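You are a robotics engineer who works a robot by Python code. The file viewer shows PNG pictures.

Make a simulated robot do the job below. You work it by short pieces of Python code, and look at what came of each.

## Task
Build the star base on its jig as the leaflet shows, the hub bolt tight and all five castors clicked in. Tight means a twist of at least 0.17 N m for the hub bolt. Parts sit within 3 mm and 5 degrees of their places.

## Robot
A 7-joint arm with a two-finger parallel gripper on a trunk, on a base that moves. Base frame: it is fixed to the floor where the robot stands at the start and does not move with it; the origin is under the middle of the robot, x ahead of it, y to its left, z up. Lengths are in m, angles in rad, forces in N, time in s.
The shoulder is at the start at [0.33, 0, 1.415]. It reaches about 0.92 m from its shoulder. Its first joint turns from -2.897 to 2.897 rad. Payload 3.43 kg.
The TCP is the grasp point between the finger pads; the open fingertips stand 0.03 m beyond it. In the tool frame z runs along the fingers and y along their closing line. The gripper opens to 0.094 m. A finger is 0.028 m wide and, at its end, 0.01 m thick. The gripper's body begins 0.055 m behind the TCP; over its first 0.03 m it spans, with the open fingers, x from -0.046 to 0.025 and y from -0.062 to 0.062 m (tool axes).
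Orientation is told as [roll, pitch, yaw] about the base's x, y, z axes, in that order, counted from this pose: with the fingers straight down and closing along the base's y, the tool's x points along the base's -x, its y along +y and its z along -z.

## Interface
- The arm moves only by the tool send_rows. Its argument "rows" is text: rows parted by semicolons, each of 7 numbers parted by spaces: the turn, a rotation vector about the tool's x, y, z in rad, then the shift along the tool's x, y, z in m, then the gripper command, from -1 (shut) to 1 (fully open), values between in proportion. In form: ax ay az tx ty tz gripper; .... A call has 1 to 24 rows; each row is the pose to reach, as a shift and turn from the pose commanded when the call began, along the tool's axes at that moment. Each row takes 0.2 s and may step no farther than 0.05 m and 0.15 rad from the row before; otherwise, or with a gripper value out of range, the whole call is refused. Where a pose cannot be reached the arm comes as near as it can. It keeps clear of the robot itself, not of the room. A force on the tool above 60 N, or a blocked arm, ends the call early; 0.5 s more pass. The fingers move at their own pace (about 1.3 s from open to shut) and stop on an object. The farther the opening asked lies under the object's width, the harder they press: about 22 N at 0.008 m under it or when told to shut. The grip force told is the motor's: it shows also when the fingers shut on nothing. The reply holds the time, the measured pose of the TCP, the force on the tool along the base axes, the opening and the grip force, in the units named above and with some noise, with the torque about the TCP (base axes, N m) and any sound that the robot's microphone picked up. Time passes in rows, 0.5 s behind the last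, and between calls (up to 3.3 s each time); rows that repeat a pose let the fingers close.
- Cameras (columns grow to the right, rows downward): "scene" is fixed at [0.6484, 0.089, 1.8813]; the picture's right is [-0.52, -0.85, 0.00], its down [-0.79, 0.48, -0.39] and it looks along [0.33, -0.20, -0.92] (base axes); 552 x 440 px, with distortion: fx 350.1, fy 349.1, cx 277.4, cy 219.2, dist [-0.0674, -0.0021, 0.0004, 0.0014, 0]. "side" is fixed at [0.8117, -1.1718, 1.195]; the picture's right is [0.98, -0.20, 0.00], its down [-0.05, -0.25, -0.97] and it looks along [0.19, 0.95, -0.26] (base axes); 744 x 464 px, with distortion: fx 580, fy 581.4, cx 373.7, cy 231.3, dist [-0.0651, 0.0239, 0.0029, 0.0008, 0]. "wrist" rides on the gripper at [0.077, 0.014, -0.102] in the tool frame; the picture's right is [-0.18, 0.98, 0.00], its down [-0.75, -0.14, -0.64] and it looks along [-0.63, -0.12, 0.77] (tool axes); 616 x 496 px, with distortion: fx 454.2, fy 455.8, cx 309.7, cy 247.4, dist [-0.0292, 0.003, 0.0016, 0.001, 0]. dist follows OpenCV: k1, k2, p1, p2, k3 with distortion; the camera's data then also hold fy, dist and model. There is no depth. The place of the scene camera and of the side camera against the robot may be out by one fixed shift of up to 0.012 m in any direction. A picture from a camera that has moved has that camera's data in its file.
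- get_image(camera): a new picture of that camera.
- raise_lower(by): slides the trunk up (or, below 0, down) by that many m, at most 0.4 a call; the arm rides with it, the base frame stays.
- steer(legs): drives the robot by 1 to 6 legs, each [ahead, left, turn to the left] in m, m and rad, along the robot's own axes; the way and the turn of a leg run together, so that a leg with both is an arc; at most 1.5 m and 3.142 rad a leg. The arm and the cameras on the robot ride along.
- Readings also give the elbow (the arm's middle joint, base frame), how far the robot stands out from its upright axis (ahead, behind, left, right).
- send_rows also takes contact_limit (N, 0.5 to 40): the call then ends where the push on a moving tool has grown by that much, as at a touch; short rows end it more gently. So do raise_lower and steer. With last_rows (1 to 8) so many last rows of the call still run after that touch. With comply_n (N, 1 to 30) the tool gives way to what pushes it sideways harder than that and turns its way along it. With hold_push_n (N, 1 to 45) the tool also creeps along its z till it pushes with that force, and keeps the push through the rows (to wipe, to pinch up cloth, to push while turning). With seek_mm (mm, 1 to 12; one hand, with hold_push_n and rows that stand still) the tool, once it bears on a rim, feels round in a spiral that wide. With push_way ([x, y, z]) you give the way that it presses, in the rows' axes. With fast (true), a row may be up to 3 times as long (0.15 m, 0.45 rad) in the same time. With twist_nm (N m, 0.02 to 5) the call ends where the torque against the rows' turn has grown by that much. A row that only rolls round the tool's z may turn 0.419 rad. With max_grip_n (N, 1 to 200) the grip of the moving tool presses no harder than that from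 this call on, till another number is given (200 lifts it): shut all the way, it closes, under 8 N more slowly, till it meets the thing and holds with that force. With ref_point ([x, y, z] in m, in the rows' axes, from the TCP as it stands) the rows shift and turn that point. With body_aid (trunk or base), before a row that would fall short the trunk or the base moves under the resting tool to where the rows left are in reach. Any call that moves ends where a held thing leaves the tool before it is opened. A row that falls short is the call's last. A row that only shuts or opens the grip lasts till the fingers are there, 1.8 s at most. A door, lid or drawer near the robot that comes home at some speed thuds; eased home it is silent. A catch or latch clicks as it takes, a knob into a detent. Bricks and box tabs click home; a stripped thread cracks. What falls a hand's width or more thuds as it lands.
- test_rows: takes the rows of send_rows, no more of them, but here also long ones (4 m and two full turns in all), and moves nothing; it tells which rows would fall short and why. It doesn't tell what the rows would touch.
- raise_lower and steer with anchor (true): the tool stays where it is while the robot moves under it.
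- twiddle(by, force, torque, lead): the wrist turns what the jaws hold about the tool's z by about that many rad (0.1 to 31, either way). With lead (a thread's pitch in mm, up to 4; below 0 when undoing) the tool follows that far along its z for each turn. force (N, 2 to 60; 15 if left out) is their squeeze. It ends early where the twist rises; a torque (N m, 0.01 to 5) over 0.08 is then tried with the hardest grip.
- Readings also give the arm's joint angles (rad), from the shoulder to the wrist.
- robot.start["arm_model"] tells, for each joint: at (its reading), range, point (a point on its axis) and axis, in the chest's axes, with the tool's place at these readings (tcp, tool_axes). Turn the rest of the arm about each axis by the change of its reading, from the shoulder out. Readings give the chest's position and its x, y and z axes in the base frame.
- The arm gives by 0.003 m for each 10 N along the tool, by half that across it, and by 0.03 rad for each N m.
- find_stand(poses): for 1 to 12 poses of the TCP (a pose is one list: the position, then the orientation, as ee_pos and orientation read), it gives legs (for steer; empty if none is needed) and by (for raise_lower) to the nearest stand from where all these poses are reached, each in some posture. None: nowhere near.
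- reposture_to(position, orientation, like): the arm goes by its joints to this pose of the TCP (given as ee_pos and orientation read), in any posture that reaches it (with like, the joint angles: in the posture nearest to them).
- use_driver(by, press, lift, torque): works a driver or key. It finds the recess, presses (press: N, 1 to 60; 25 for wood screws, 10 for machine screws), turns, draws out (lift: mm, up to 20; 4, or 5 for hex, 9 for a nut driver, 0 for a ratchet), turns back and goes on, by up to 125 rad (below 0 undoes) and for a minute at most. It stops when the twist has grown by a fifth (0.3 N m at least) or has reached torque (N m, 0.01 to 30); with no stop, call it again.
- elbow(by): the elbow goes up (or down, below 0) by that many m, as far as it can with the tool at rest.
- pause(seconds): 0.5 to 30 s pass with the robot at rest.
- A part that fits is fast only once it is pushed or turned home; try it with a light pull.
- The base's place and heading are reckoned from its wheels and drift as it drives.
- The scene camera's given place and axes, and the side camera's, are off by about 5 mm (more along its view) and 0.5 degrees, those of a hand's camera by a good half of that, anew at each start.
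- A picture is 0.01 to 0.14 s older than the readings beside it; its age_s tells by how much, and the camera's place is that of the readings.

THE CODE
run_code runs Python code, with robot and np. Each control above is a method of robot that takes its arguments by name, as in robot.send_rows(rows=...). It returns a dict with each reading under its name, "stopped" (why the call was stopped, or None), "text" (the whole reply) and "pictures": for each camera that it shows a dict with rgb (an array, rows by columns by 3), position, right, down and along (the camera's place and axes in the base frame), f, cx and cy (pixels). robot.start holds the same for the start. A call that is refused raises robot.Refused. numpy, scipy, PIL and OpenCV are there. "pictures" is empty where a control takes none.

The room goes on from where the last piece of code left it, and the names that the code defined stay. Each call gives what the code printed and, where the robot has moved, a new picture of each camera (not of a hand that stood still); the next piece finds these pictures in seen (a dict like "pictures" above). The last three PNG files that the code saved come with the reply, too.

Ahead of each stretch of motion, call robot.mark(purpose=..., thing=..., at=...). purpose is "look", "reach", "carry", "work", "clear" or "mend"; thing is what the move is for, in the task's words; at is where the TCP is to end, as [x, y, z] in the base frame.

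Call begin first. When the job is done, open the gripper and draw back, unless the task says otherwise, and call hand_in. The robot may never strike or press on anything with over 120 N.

Request:
begin()

```text
The code runs in /workdir/runs/start0.
clock: 0.0
ee_pos: [0.6064, -0.303, 1.0467]
orientation: [0.001, 0.001, 0.0]
ft_force: [0.5, 0.7, 0.0]
torque: [0.01, 0.0, 0.04]
finger_gap: 0.0939
grasp_force: 0.1
joint angles: [-0.201, 0.929, 1.48, 1.848, -0.962, -1.808, -1.543]
elbow: [0.6325, 0.022, 1.1976]
trunk travel left (down, up): [-0.61, 0.0]
robot x, y, heading: [-0.0017, 0.0012, 0.0]
stands out: [0.733, 0.45, 0.347, 0.365]
chest position: [0.331, 0.0002, 1.4141]
chest axes: [[1.0, 0.0, -0.0002], [0.0, 1.0, 0.0], [0.0002, 0.0, 1.0]]
at 0 s; pictures: scene, wrist, side
```

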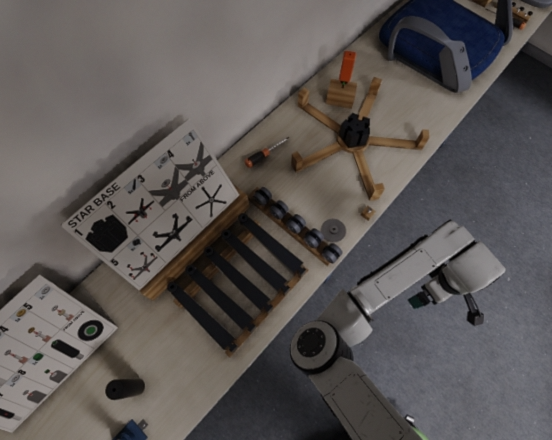

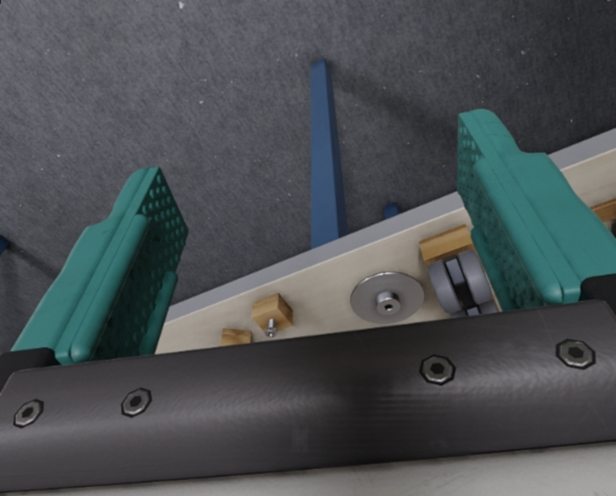

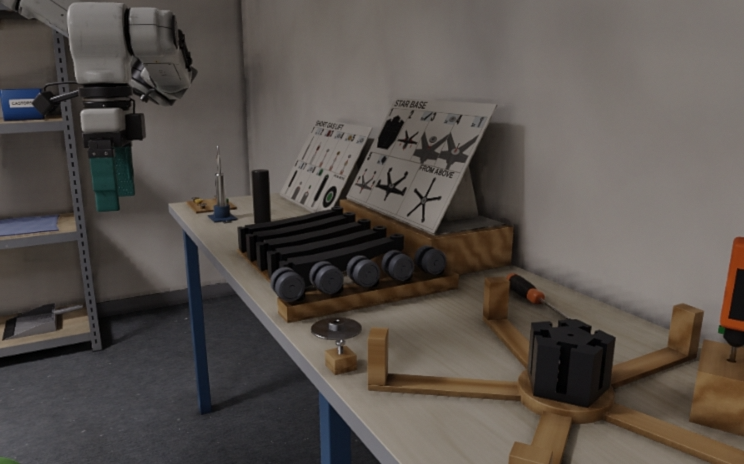

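```python
import cv2, json
from PIL import Image
st=robot.start
print(st.keys())
print(st['arm_model'])
P=st['pictures']
for k,v in P.items(): print(k,{a:b for a,b in v.items() if a!='rgb'})
def crop(im,x0,y0,x1,y1,s,name):
    c=Image.fromarray(im[y0:y1,x0:x1]).resize((int((x1-x0)*s),int((y1-y0)*s)),Image.LANCZOS); c.save(name)
crop(P['scene']['rgb'],50,105,260,305,5,'a.png')
crop(P['side']['rgb'],335,85,515,245,6,'b.png')
crop(P['scene']['rgb'],230,30,450,280,4,'c.png')
```

```text
dict_keys(['stopped', 'text', 'clock', 'ee_pos', 'orientation', 'ft_force', 'torque', 'finger_gap', 'grasp_force', 'joint angles', 'elbow', 'trunk travel left (down, up)', 'robot x, y, heading', 'stands out', 'chest position', 'chest axes', 'pictures', 'arm_model'])
{'at': [-0.20071, 0.92834, 1.47917, 1.84883, -0.96185, -1.80799, -1.54287], 'range': [[-2.86234, 2.86234], [-1.15192, 2.16421], [-2.56563, 2.56563], [0.03491, 2.56563], [-2.86234, 2.86234], [-2.00713, 2.00713], [-3.00197, 3.00197]], 'point': [[-0.0003, 0.0, 0.1003], [-0.0003, 0.0, 0.0003], [0.0871, 0.0178, -0.0664], [0.3003, 0.023, -0.2192], [0.3341, -0.0834, -0.2153], [0.2756, -0.3026, -0.1628], [0.2756, -0.3026, -0.2328]], 'axis': [[0.0002, 0.0, -1.0], [0.1994, -0.9799, 0.0001], [0.7847, 0.1596, -0.599], [-0.5663, -0.2086, -0.7974], [0.0273, -0.9716, 0.2349], [-0.9996, -0.0281, -0.0001], [0.0001, 0.0001, -1.0]], 'slides': [False, False, False, False, False, False, False], 'tcp': [0.2756, -0.3026, -0.3678], 'tool_axes': [[-1.0, -0.0001, -0.0001], [-0.0001, 1.0, 0.0001], [0.0001, 0.0001, -1.0]]}
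scene {'position': array([0.6484, 0.089 , 1.8813]), 'right': array([-0.5189, -0.8549,  0.    ]), 'down': array([-0.7871,  0.4777, -0.3902]), 'along': array([ 0.3336, -0.2025, -0.9207]), 'f': 350.1, 'cx': 277.4, 'cy': 219.2, 'fy': 349.1, 'dist': array([-0.0674, -0.0021,  0.0004,  0.0014,  0.    ]), 'model': 'radial', 'age_s': 0.088}
wrist {'position': array([ 0.5286, -0.2888,  1.1481]), 'right': array([0.1847, 0.9828, 0.0016]), 'down': array([ 0.7531, -0.1425,  0.6422]), 'along': array([ 0.6314, -0.1174, -0.7665]), 'f': 454.2, 'cx': 309.7, 'cy': 247.4, 'fy': 455.8, 'dist': array([-0.0292,  0.003 ,  0.0016,  0.001 ,  0.    ]), 'model': 'radial', 'age_s': 0.03}
side {'position': array([ 0.8117, -1.1718,  1.195 ]), 'right': array([ 0.9807, -0.1954,  0.    ]), 'down': array([-0.0501, -0.2513, -0.9666]), 'along': array([ 0.1889,  0.948 , -0.2563]), 'f': 580.0, 'cx': 373.7, 'cy': 231.3, 'fy': 581.4, 'dist': array([-0.0651,  0.0239,  0.0029,  0.0008,  0.    ]), 'model': 'radial', 'age_s': 0.061}
at 0 s; pictures: a.png, b.png, c.png
```

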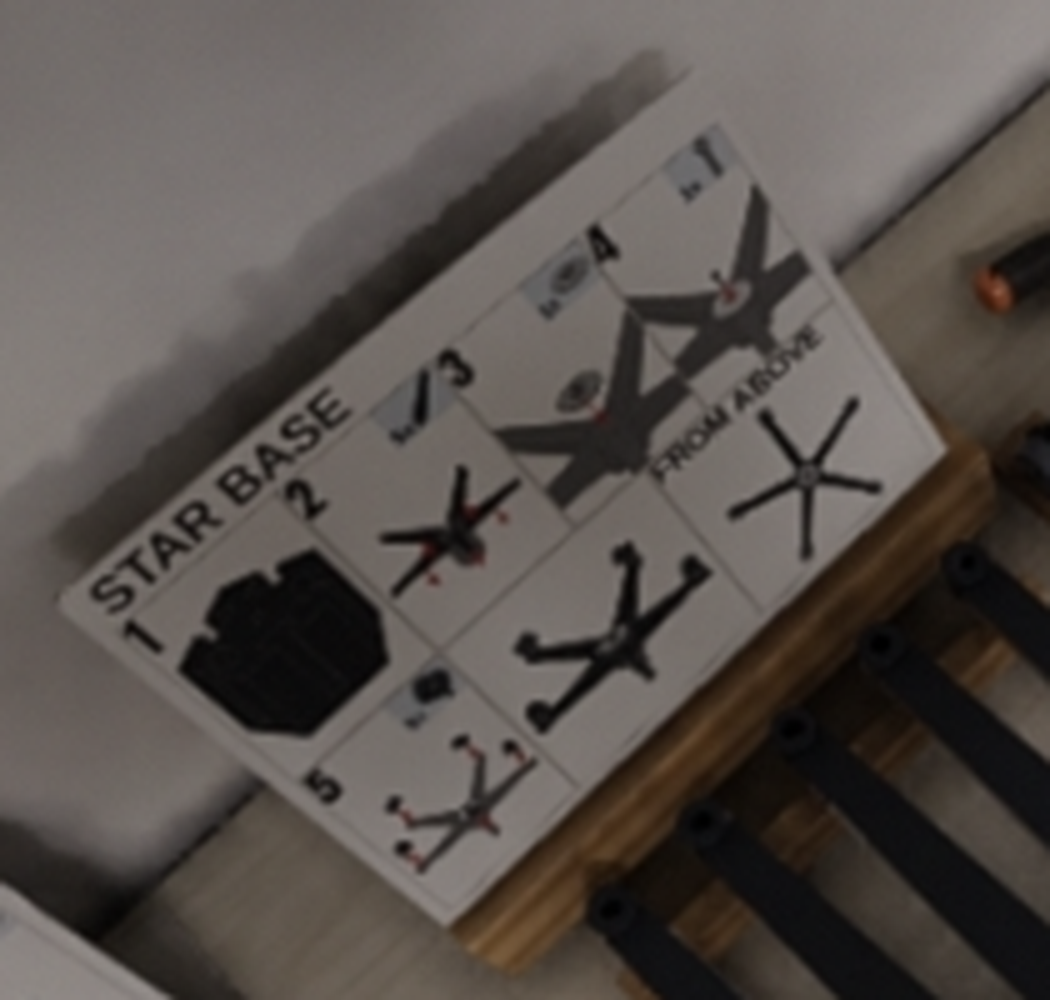

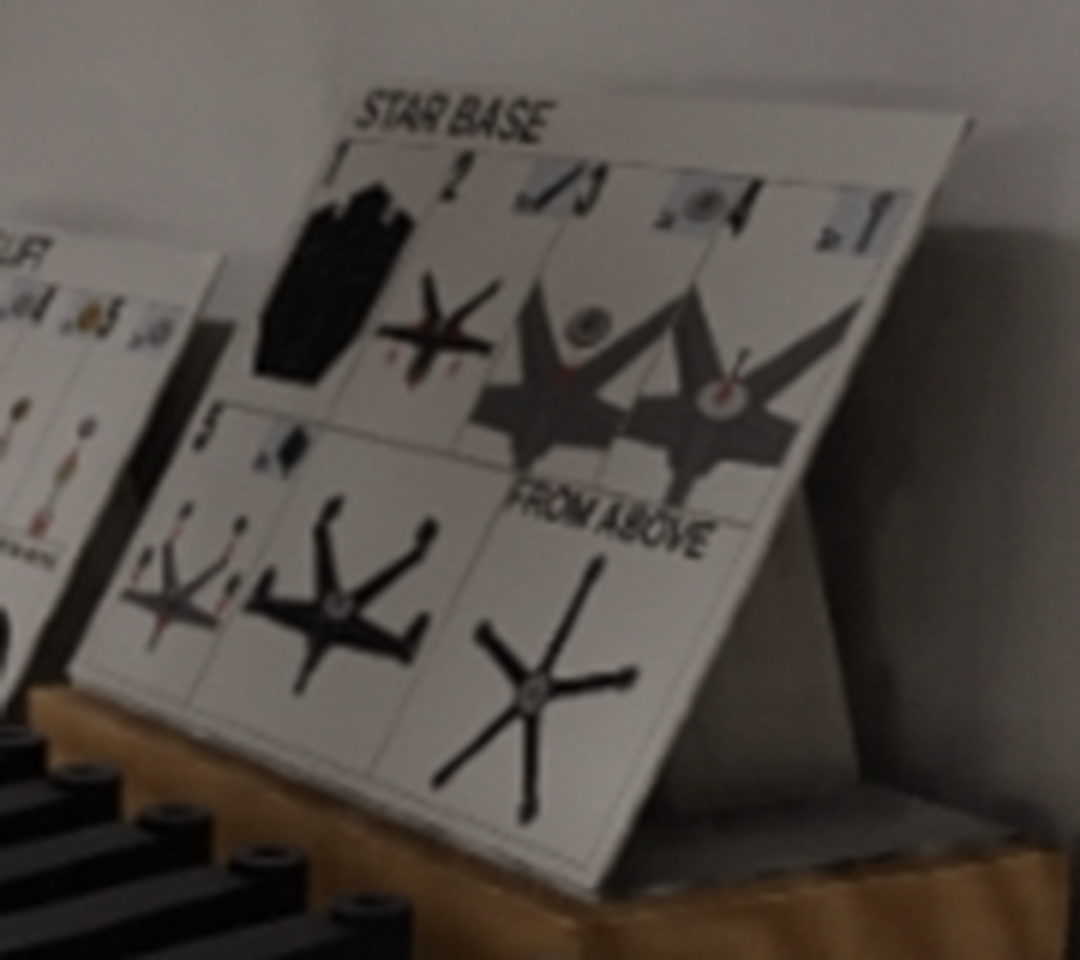

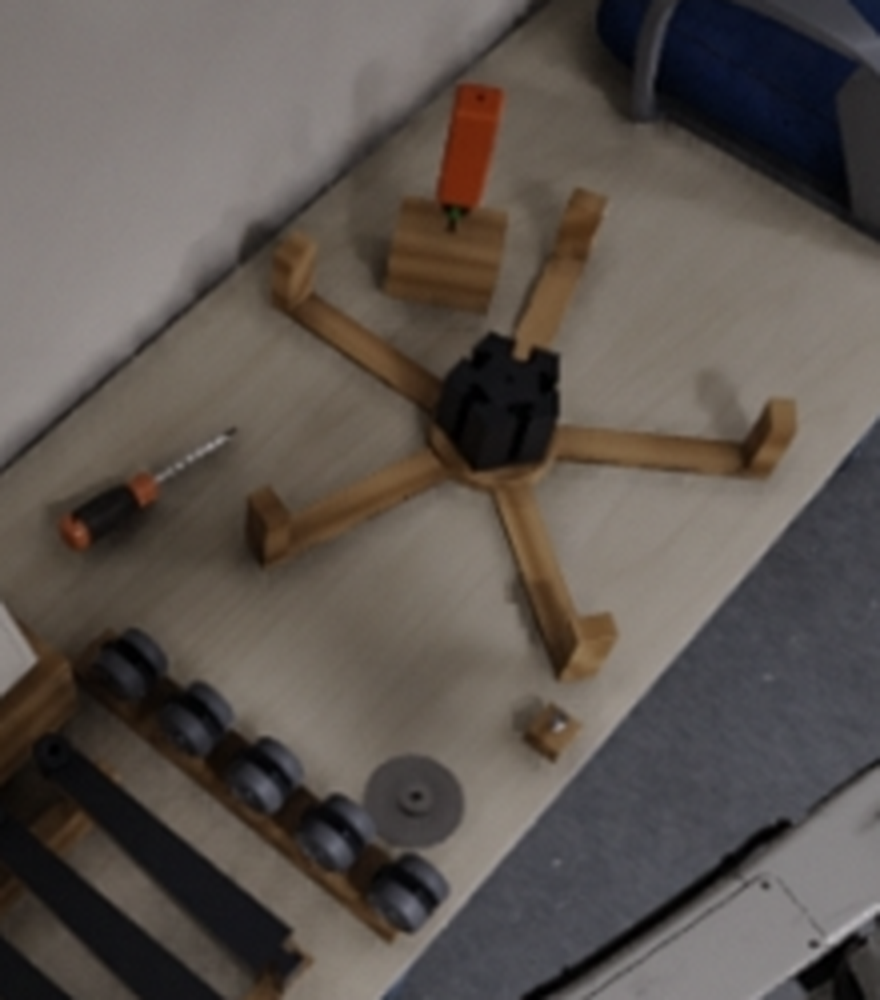

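```python
def avg(cam,n=8):
    L=[robot.get_image(camera=cam)['pictures'][cam] for i in range(n)]
    p=dict(L[-1]); p['rgb']=np.clip(np.mean([l['rgb'].astype(float) for l in L],0)+.5,0,255).astype(np.uint8); p['f32']=np.mean([l['rgb'].astype(float) for l in L],0)
    for k in ['position','right','down','along']: p[k]=np.mean([l[k] for l in L],0)
    return p
S0=avg('scene');D0=avg('side');W0=avg('wrist')
from PIL import ImageDraw
def zoom(p,x0,y0,x1,y1,s,name,gam=0.7,pts=None,grid=10):
    im=p.get('f32',p['rgb']).astype(float)[y0:y1,x0:x1]
    im=(255*(im/255)**gam).astype(np.float32)
    im=cv2.resize(im,None,fx=s,fy=s,interpolation=cv2.INTER_CUBIC)
    c=Image.fromarray(np.clip(im,0,255).astype(np.uint8)); d=ImageDraw.Draw(c)
    for x in range((x0+grid-1)//grid*grid,x1,grid):
        X=(x-x0+.5)*s; d.line([X,0,X,6],fill=(255,255,0)); d.text((X+2,6),str(x),fill=(255,255,0))
    for y in range((y0+grid-1)//grid*grid,y1,grid):
        Y=(y-y0+.5)*s; d.line([0,Y,6,Y],fill=(255,255,0)); d.text((8,Y-4),str(y),fill=(255,255,0))
    if pts is not None:
        for q in pts:
            q=np.atleast_2d(q); Q=[((a-x0+.5)*s,(b-y0+.5)*s) for a,b in q]
            if len(Q)==1:
                X,Y=Q[0]; d.line([X-5,Y,X+5,Y],fill=(255,0,0)); d.line([X,Y-5,X,Y+5],fill=(255,0,0))
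            else: d.line(Q,fill=(0,255,0))
    c.save(name)
zoom(D0,470,225,744,464,4,'a.png',0.6,grid=20)
zoom(D0,225,190,475,400,4,'b.png',0.6,grid=20)
zoom(W0,200,210,520,370,4,'c.png',0.8,grid=20)
```

```text
at 0 s; pictures: a.png, b.png, c.png
```

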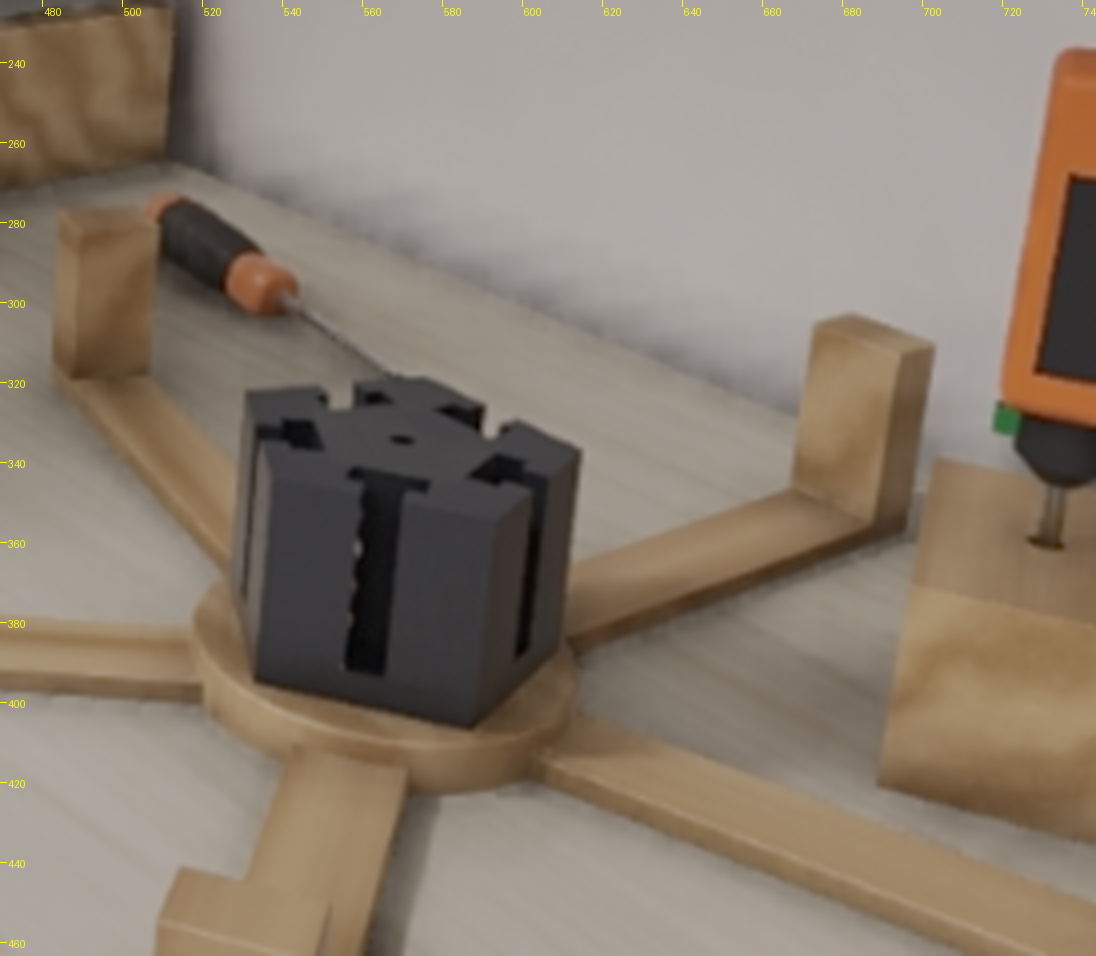

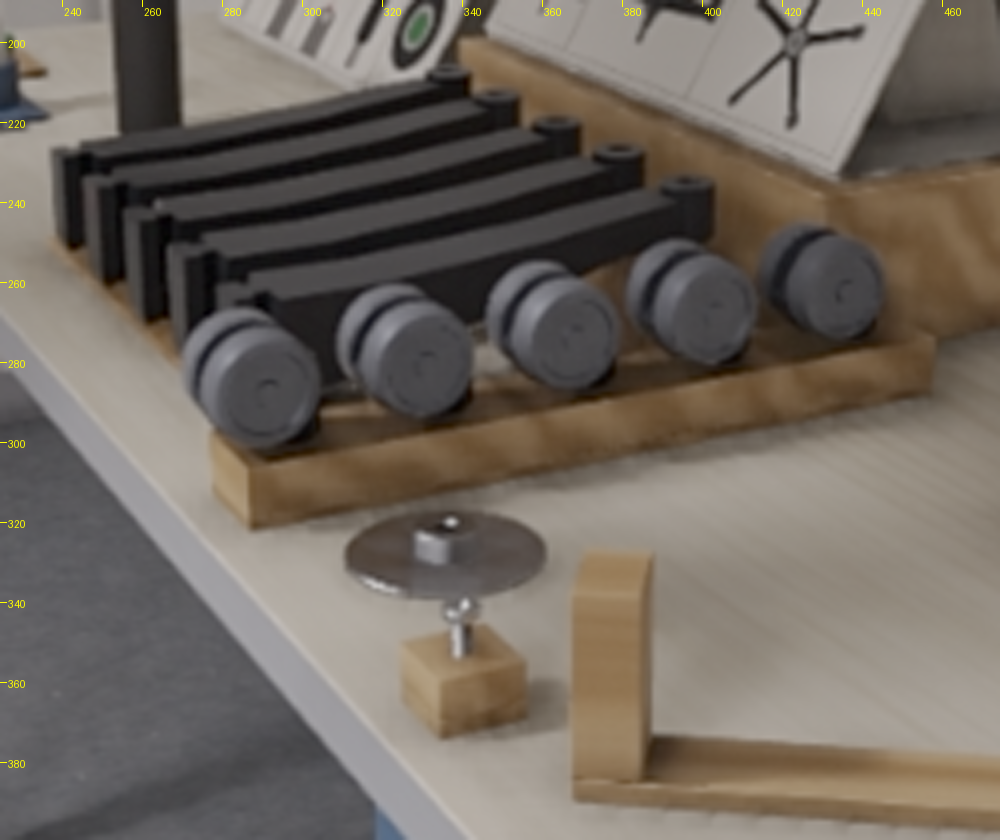

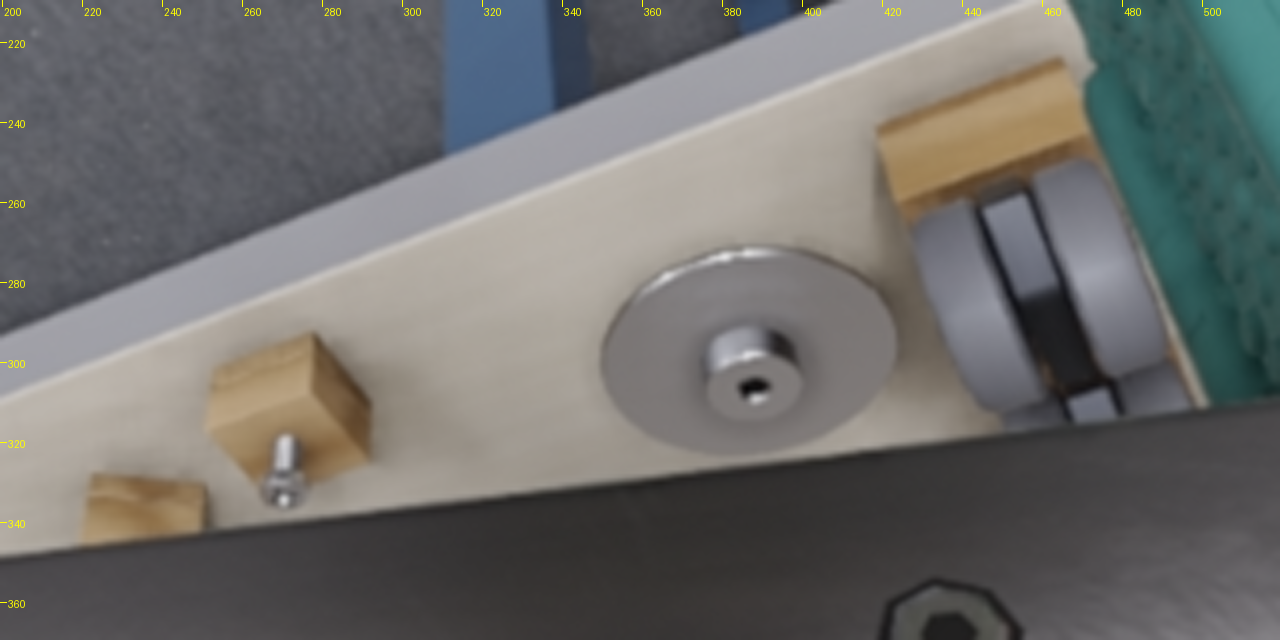

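```python
from scipy.spatial.transform import Rotation as Rot
from scipy.optimize import least_squares
def camR(p):
    M=np.array([p['right'],p['down'],p['along']]); u,s,vt=np.linalg.svd(M); return u@vt
def Km(p): return np.array([[p['f'],0,p['cx']],[0,p['fy'],p['cy']],[0,0,1.]])
def proj(p,X):
    X=np.array(X,float); one=X.ndim==1; X=np.atleast_2d(X)
    c=(X-p['position'])@camR(p).T
    x=c[:,0]/c[:,2];y=c[:,1]/c[:,2];k1,k2,p1,p2,k3=p['dist'];r=x*x+y*y
    f=1+k1*r+k2*r*r+k3*r**3
    u=(x*f+2*p1*x*y+p2*(r+2*x*x))*p['f']+p['cx']; v=(y*f+p1*(r+2*y*y)+2*p2*x*y)*p['fy']+p['cy']
    o=np.stack([u,v],1); return o[0] if one else o
def ray(p,uv):
    n=cv2.undistortPointsIter(np.array([[uv]],float),Km(p),np.array(p['dist']),None,None,(3,50,1e-10))[0,0] if hasattr(cv2,'undistortPointsIter') else cv2.undistortPoints(np.array([[uv]],float),Km(p),np.array(p['dist']))[0,0]
    d=camR(p).T@np.array([n[0],n[1],1]); return d/np.linalg.norm(d)
def onz(p,uv,z):
    d=ray(p,uv); return p['position']+d*(z-p['position'][2])/d[2]
def tri(*obs):
    A=np.zeros((3,3));b=np.zeros(3)
    for p,uv in obs:
        d=ray(p,uv);M=np.eye(3)-np.outer(d,d);A+=M;b+=M@p['position']
    X=np.linalg.solve(A,b)
    return X,[np.round(proj(p,X)-uv,1) for p,uv in obs]
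np.set_printoptions(precision=4,suppress=True,linewidth=150)
zoom(S0,280,40,440,230,6,'a.png',0.6)
zoom(S0,235,175,385,290,7,'b.png',0.6)
zoom(S0,155,205,315,365,7,'c.png',0.5)
```

```text
at 0 s; pictures: a.png, b.png, c.png
```

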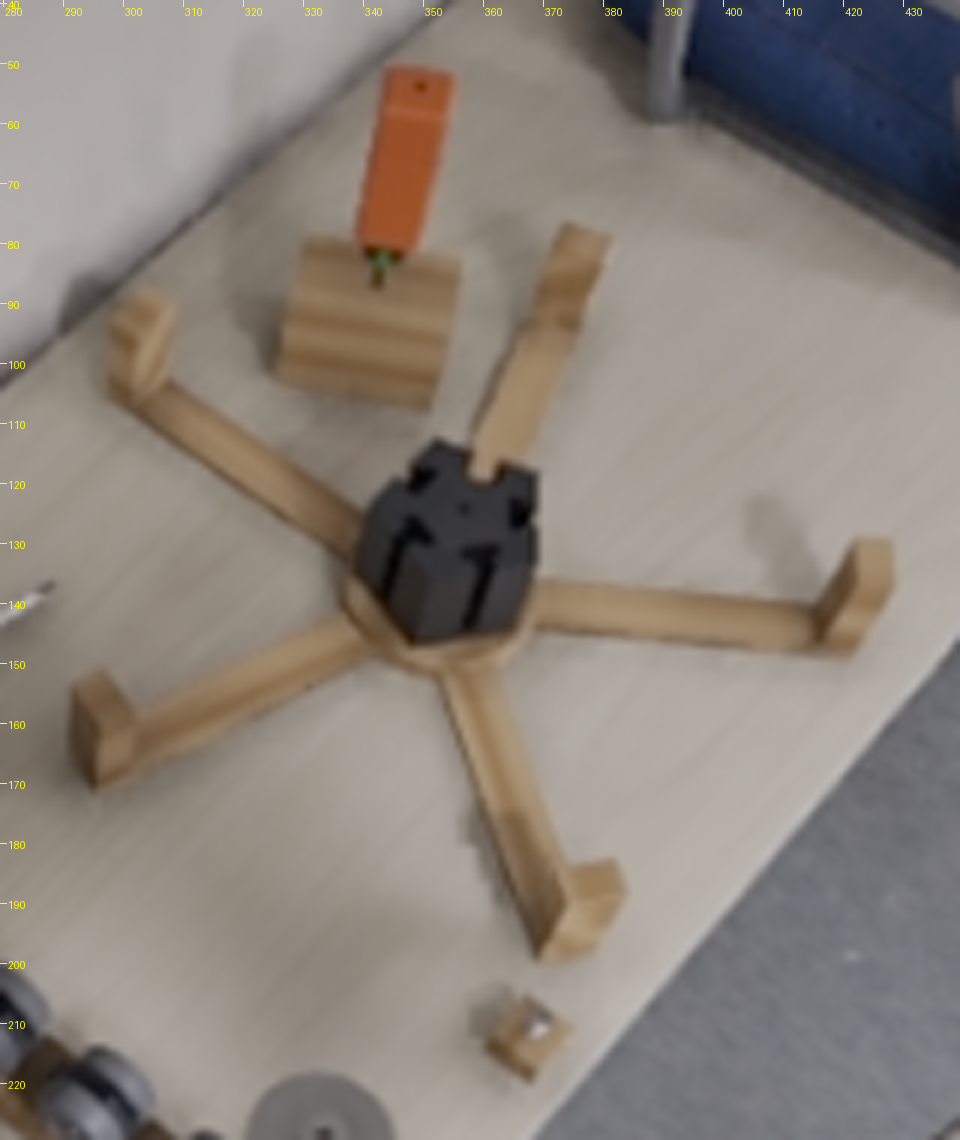

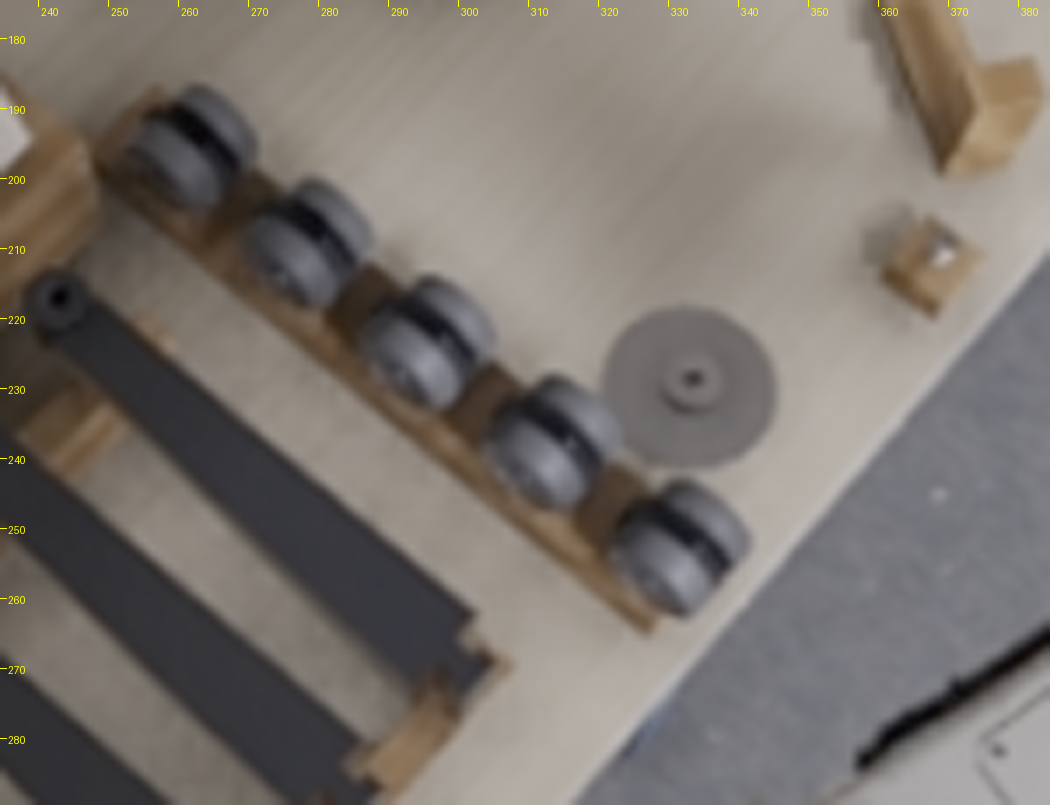

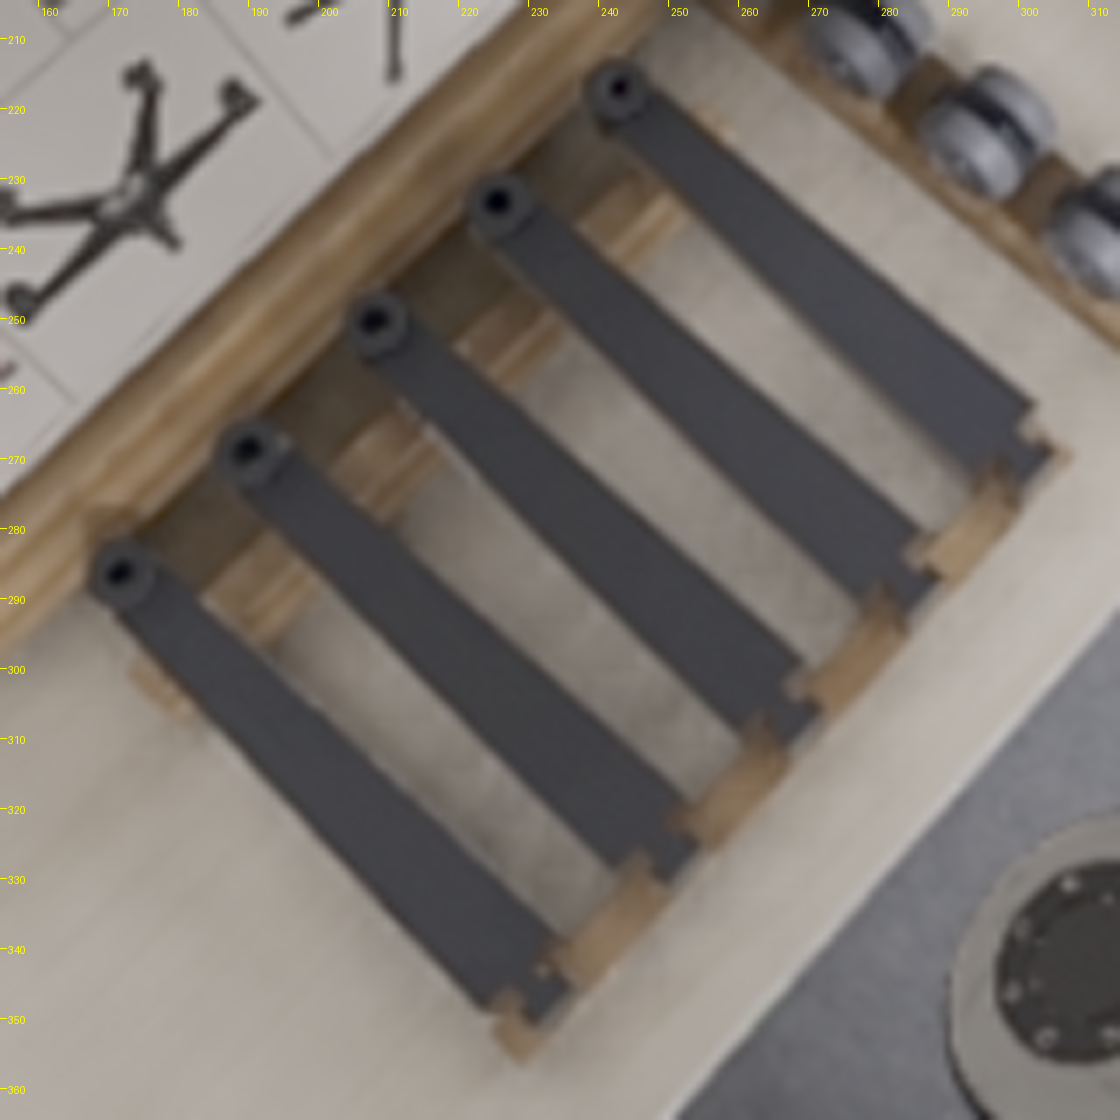

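```python
C={'hub':[(S0,(356.8,124.3)),(D0,(570,334.5))],
'plate':[(S0,(333.6,228.6)),(D0,(335,320.8)),(W0,(388,306.5))],
'plate2':[(S0,(333.6,228.6)),(D0,(335,320.8))],
'bolt':[(S0,(369.1,209.8)),(D0,(339.8,341)),(W0,(270.5,332.8))],
'l1':[(S0,(242.9,217.1)),(D0,(396,235.3))],
'l2':[(S0,(225.6,233.4)),(D0,(379.3,227.3))],
'l3':[(S0,(208.1,250.4)),(D0,(363.5,220))],
'l4':[(S0,(190,268.8)),(D0,(348.5,213.3))],
'l5':[(S0,(171.8,286.4)),(D0,(336.3,207))],
't5':[(S0,(232.3,347.3)),(D0,(241,226.5))],
't3':[(S0,(268,307.7)),(D0,(260.5,241.8))],
't2':[(S0,(285.3,288.8)),(D0,(272,251))],
'postA':[(S0,(378,187.5)),(D0,(378.2,331.5))],
'postB':[(S0,(295.6,157)),(D0,(496.5,279))],
'postC':[(S0,(303,93.5)),(D0,(687,307))],
'drvhole':[(S0,(342.2,86.3)),(D0,(731,360))],
}
for k,o in C.items(): print(k,*tri(*o))
```

```text
hub [ 1.1822 -0.5631  0.8812] [array([-0.2, -1.1]), array([-2.8,  1.6])]
plate [ 0.917  -0.2806  0.8036] [array([-2.8,  0.4]), array([-3.8,  0.3]), array([-7.5,  3.8])]
plate2 [ 0.9177 -0.289   0.8061] [array([-0.7, -1.3]), array([-2.8,  0.9])]
bolt [ 0.9069 -0.4114  0.8284] [array([-3.1, -0.1]), array([-4.5,  0.8]), array([-7.3,  3.3])]
l1 [ 1.0792 -0.044   0.8774] [array([-0.6, -1.4]), array([-2. ,  0.9])]
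l2 [1.059  0.0282 0.8774] [array([-0.6, -1.4]), array([-1.9,  0.8])]
l3 [1.0372 0.0995 0.8779] [array([-0.6, -1.3]), array([-1.7,  0.7])]
l4 [1.0137 0.1717 0.8784] [array([-0.6, -1.3]), array([-1.6,  0.6])]
l5 [0.9933 0.2405 0.8798] [array([-0.6, -1.3]), array([-1.6,  0.6])]
t5 [0.7583 0.172  0.8593] [array([-1. , -1.5]), array([-2.1,  0.4])]
t3 [0.8015 0.0313 0.8588] [array([-1. , -1.6]), array([-2.5,  0.5])]
t2 [ 0.823  -0.0403  0.8582] [array([-1.1, -1.7]), array([-2.9,  0.6])]
postA [ 0.9489 -0.4773  0.8677] [array([-1., -2.]), array([-5.3,  1.9])]
postB [ 1.1886 -0.3098  0.8658] [array([-0.5, -1.7]), array([-3.1,  1.7])]
postC [ 1.4149 -0.4881  0.8665] [array([-0.2, -2. ]), array([-4.4,  2.9])]
drvhole [ 1.3647 -0.6353  0.8631] [array([-0. , -0.6]), array([-1.6,  1. ])]
at 0 s; pictures: none, as the robot has not moved
```

```python
hub=np.array([1.182,-0.560]); th0=np.radians(16.8)
U=np.array([np.cos(th0),np.sin(th0)]);V=np.array([-U[1],U[0]])
def wrap(a): return (a+np.pi)%(2*np.pi)-np.pi
def dirv(a): return np.array([np.cos(a),np.sin(a)])
angs=[th0+k*2*np.pi/5 for k in range(5)]
legs=[[*(hub+0.07*dirv(a)),0.87,0,0,wrap(a)] for a in angs]
picks=[[0.80,0.185,0.84,0,0,th0],[0.885,-0.10,0.84,0,0,th0]]
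cas=[[*(hub+0.275*dirv(a)),0.95,0,0,th0] for a in angs]
drv=[[1.365,-0.635,1.08,0,0,0],[0.907,-0.41,0.85,0,0,th0]]
def fs(P):
    r=robot.find_stand(poses=[[float(x) for x in p] for p in P]); return r['text'] if r else r
print(fs(legs+picks)); print(fs(legs[:3]+picks+cas+drv)); print(fs(cas+drv))
for uv in [(250,364),(316,289),(384,209),(439,146),(520,52)]:
    X=onz(S0,uv,0.79); print(X,X[:2]@U,X[:2]@V)
for uv in [(318,62),(390,206),(3,242)]:
    X=onz(W0,uv,0.); print('foot',X,X[:2]@U,X[:2]@V)
X=onz(D0,(204,412),0);print(X,X[:2]@U,X[:2]@V)
print(hub@U,hub@V)
zoom(S0,276,200,552,440,4,'a.png',0.6,grid=20)
zoom(D0,0,0,230,230,4,'b.png',0.6,grid=20)
zoom(W0,0,0,616,496,2,'c.png',0.7,grid=50)
```

```text
legs: [[0.45, -0.3, 0.0]]
by: -0.2
legs: [[0.6, -0.15, 0.0], [0.0, 0.0, -0.524]]
by: -0.1
legs: [[0.6, -0.6, 0.0]]
by: 0.0
[0.693  0.1555 0.79  ] 0.7083942184740785 -0.051490335176900805
[ 0.7777 -0.1308  0.79  ] 0.7067560963881822 -0.34996671261339385
[ 0.886  -0.4849  0.79  ] 0.708007695258947 -0.720299326508555
[ 0.9848 -0.8303  0.79  ] 0.7027526550251407 -1.0795313615585986
[ 1.1808 -1.5235  0.79  ] 0.6900845377872987 -1.7997976552925283
foot [ 0.8925 -0.3347  0.    ] 0.7577242203579511 -0.5783587977949577
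foot [ 1.3577 -0.1921  0.    ] 1.2442672546738438 -0.5763200237680774
foot [ 1.2614 -1.4571  0.    ] 0.7864075693551221 -1.759482045447226
[0.5621 0.8093 0.    ] 0.7720478131926842 0.6122465083684011
0.9696938397939993 -0.8777345026063231
at 0 s; pictures: scene, wrist, side, a.png, b.png, c.png
```

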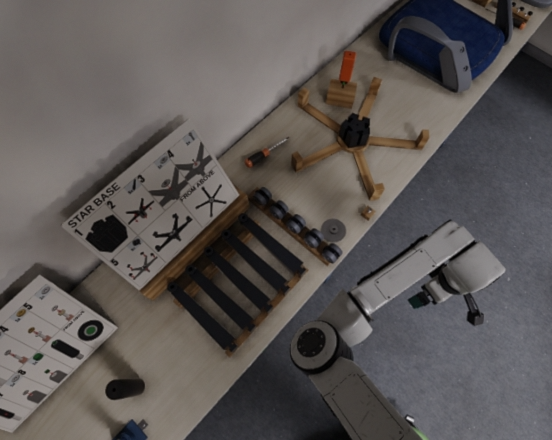

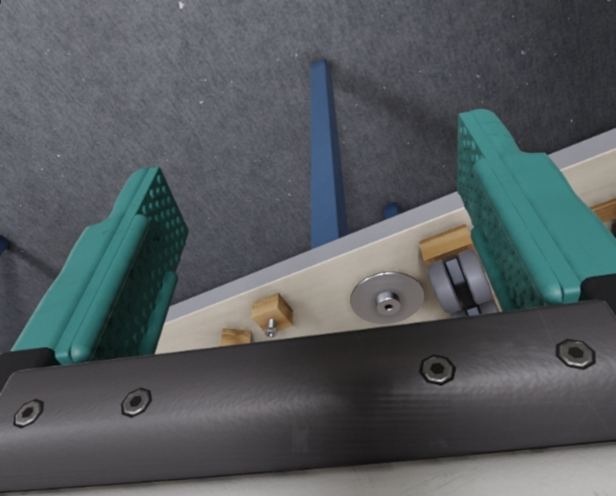

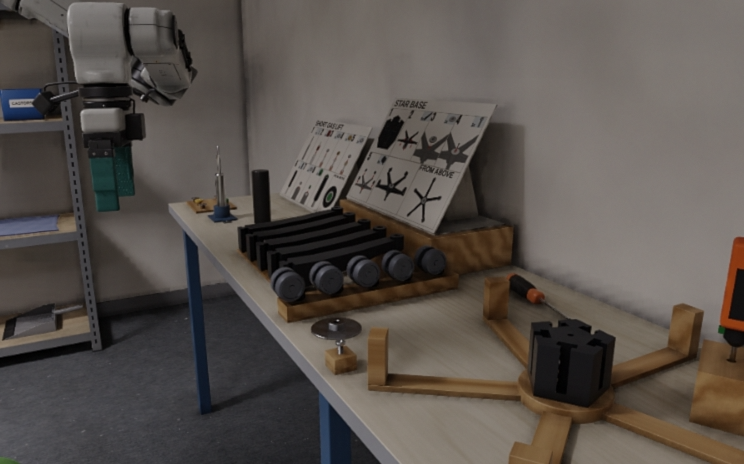

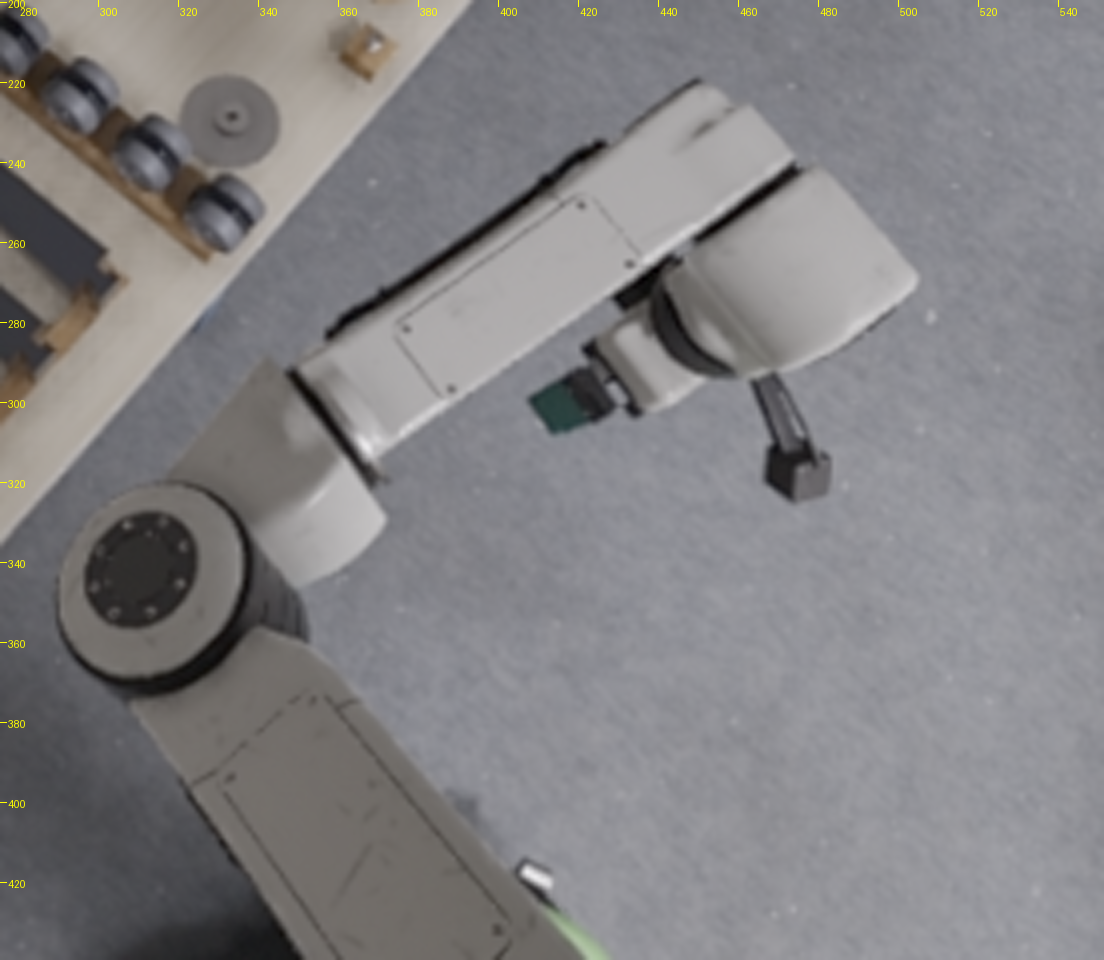

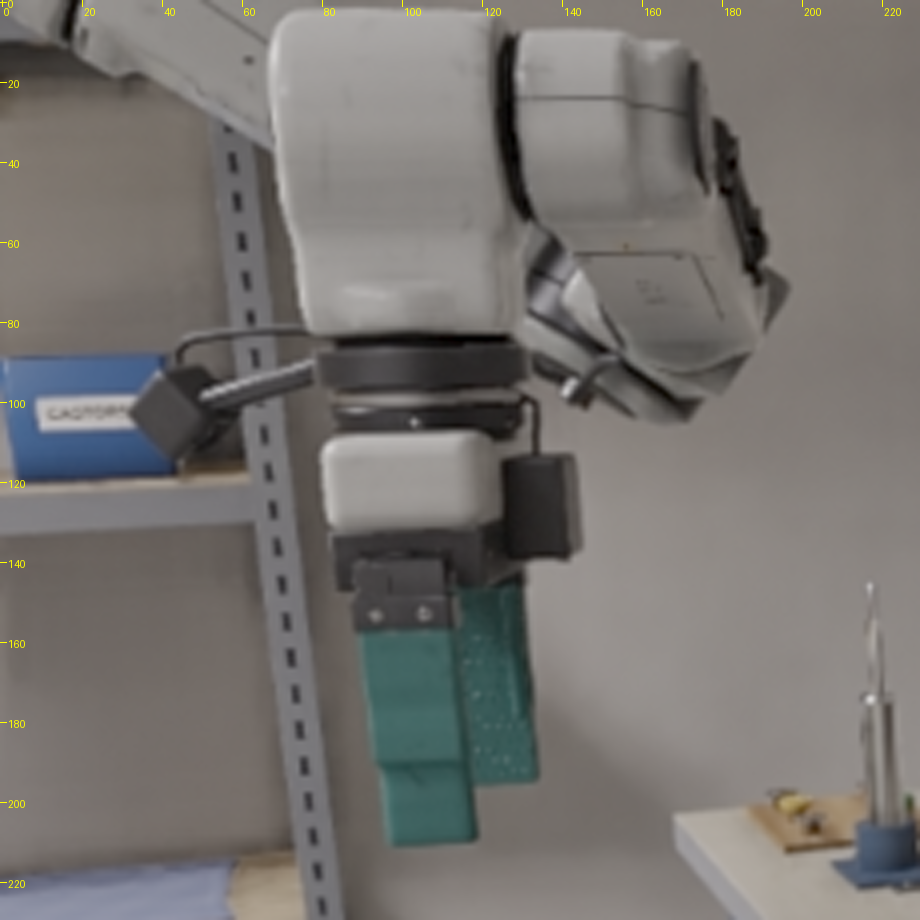

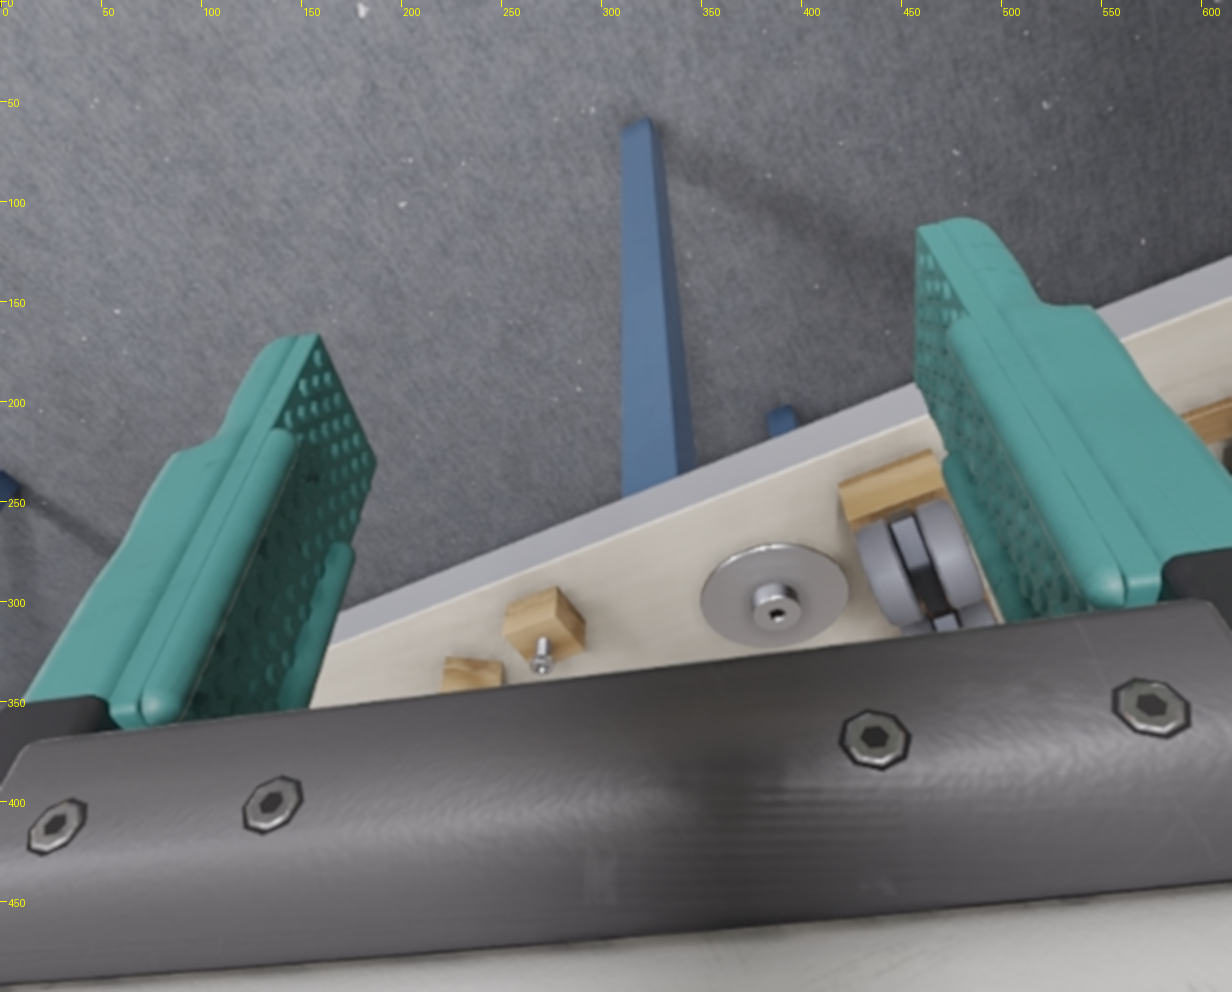

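```python
for z in [0.2,0.3,0.4,0.5]: print(z,onz(D0,(16,463),z),onz(D0,(0,458),z))
for uv in [(200,439),(300,439),(340,439),(450,439),(551,439),(551,300)]: print(uv,onz(S0,uv,0.3),onz(S0,uv,0.0))
AM=st['arm_model']; QA=np.array(AM['at']); QR=np.array(AM['range']); PT=np.array(AM['point']); AX=np.array(AM['axis']); AX/=np.linalg.norm(AX,axis=1)[:,None]
def fk(q):
    R=np.eye(3);t=np.zeros(3);pts=[];axs=[]
    for i in range(7):
        p=R@PT[i]+t;a=R@AX[i];pts.append(p);axs.append(a)
        Ri=Rot.from_rotvec(a*(q[i]-QA[i])).as_matrix()
        R=Ri@R;t=Ri@(t-p)+p
    return R@np.array(AM['tcp'])+t,R@np.array(AM['tool_axes']).T,np.array(pts),np.array(axs)
R0=np.diag([-1.,1,-1])
def Rof(o): return Rot.from_euler('xyz',o).as_matrix()@R0
def oof(R): return Rot.from_matrix(R@R0).as_euler('xyz')
print(fk(np.zeros(7)))
zoom(D0,0,340,240,464,4,'a.png',0.6,grid=20)
zoom(S0,180,340,552,440,3,'b.png',0.5,grid=20)
```

```text
0.2 [0.1173 0.3101 0.2   ] [0.0647 0.341  0.2   ]
0.3 [0.1871 0.1611 0.3   ] [0.1398 0.1889 0.3   ]
0.4 [0.2569 0.0122 0.4   ] [0.2149 0.0369 0.4   ]
0.5 [ 0.3267 -0.1367  0.5   ] [ 0.2899 -0.1151  0.5   ]
(200, 439) [0.5681 0.4987 0.3   ] [0.5529 0.5764 0.    ]
(300, 439) [0.3649 0.1573 0.3   ] [0.3111 0.1703 0.    ]
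(340, 439) [0.2813 0.0223 0.3   ] [0.2117 0.0097 0.    ]
(450, 439) [ 0.0397 -0.3516  0.3   ] [-0.0758 -0.4352  0.    ]
(551, 439) [-0.2097 -0.7105  0.3   ] [-0.3725 -0.8621  0.    ]
(551, 300) [ 0.208  -1.1369  0.3   ] [ 0.1244 -1.3695  0.    ]
(array([-0.0002, -0.0646, -0.9047]), array([[-1.    ,  0.0001,  0.0001],
       [ 0.0001,  1.    , -0.    ],
       [-0.0001, -0.    , -1.    ]]), array([[-0.0003,  0.    ,  0.1003],
       [-0.0003,  0.    ,  0.0003],
       [-0.0003,  0.    , -0.1111],
       [ 0.0373, -0.    , -0.3707],
       [-0.0002,  0.    , -0.4759],
       [-0.0002, -0.0646, -0.6997],
       [-0.0002, -0.0646, -0.7697]]), array([[ 0.0002,  0.    , -1.    ],
       [ 0.    , -1.    ,  0.0001],
       [ 0.0002, -0.0001, -1.    ],
       [-0.0001, -1.    ,  0.0001],
       [ 0.0001, -0.    , -1.    ],
       [-0.0001, -1.    ,  0.    ],
       [ 0.0001, -0.    , -1.    ]]))
at 0 s; pictures: a.png, b.png
```

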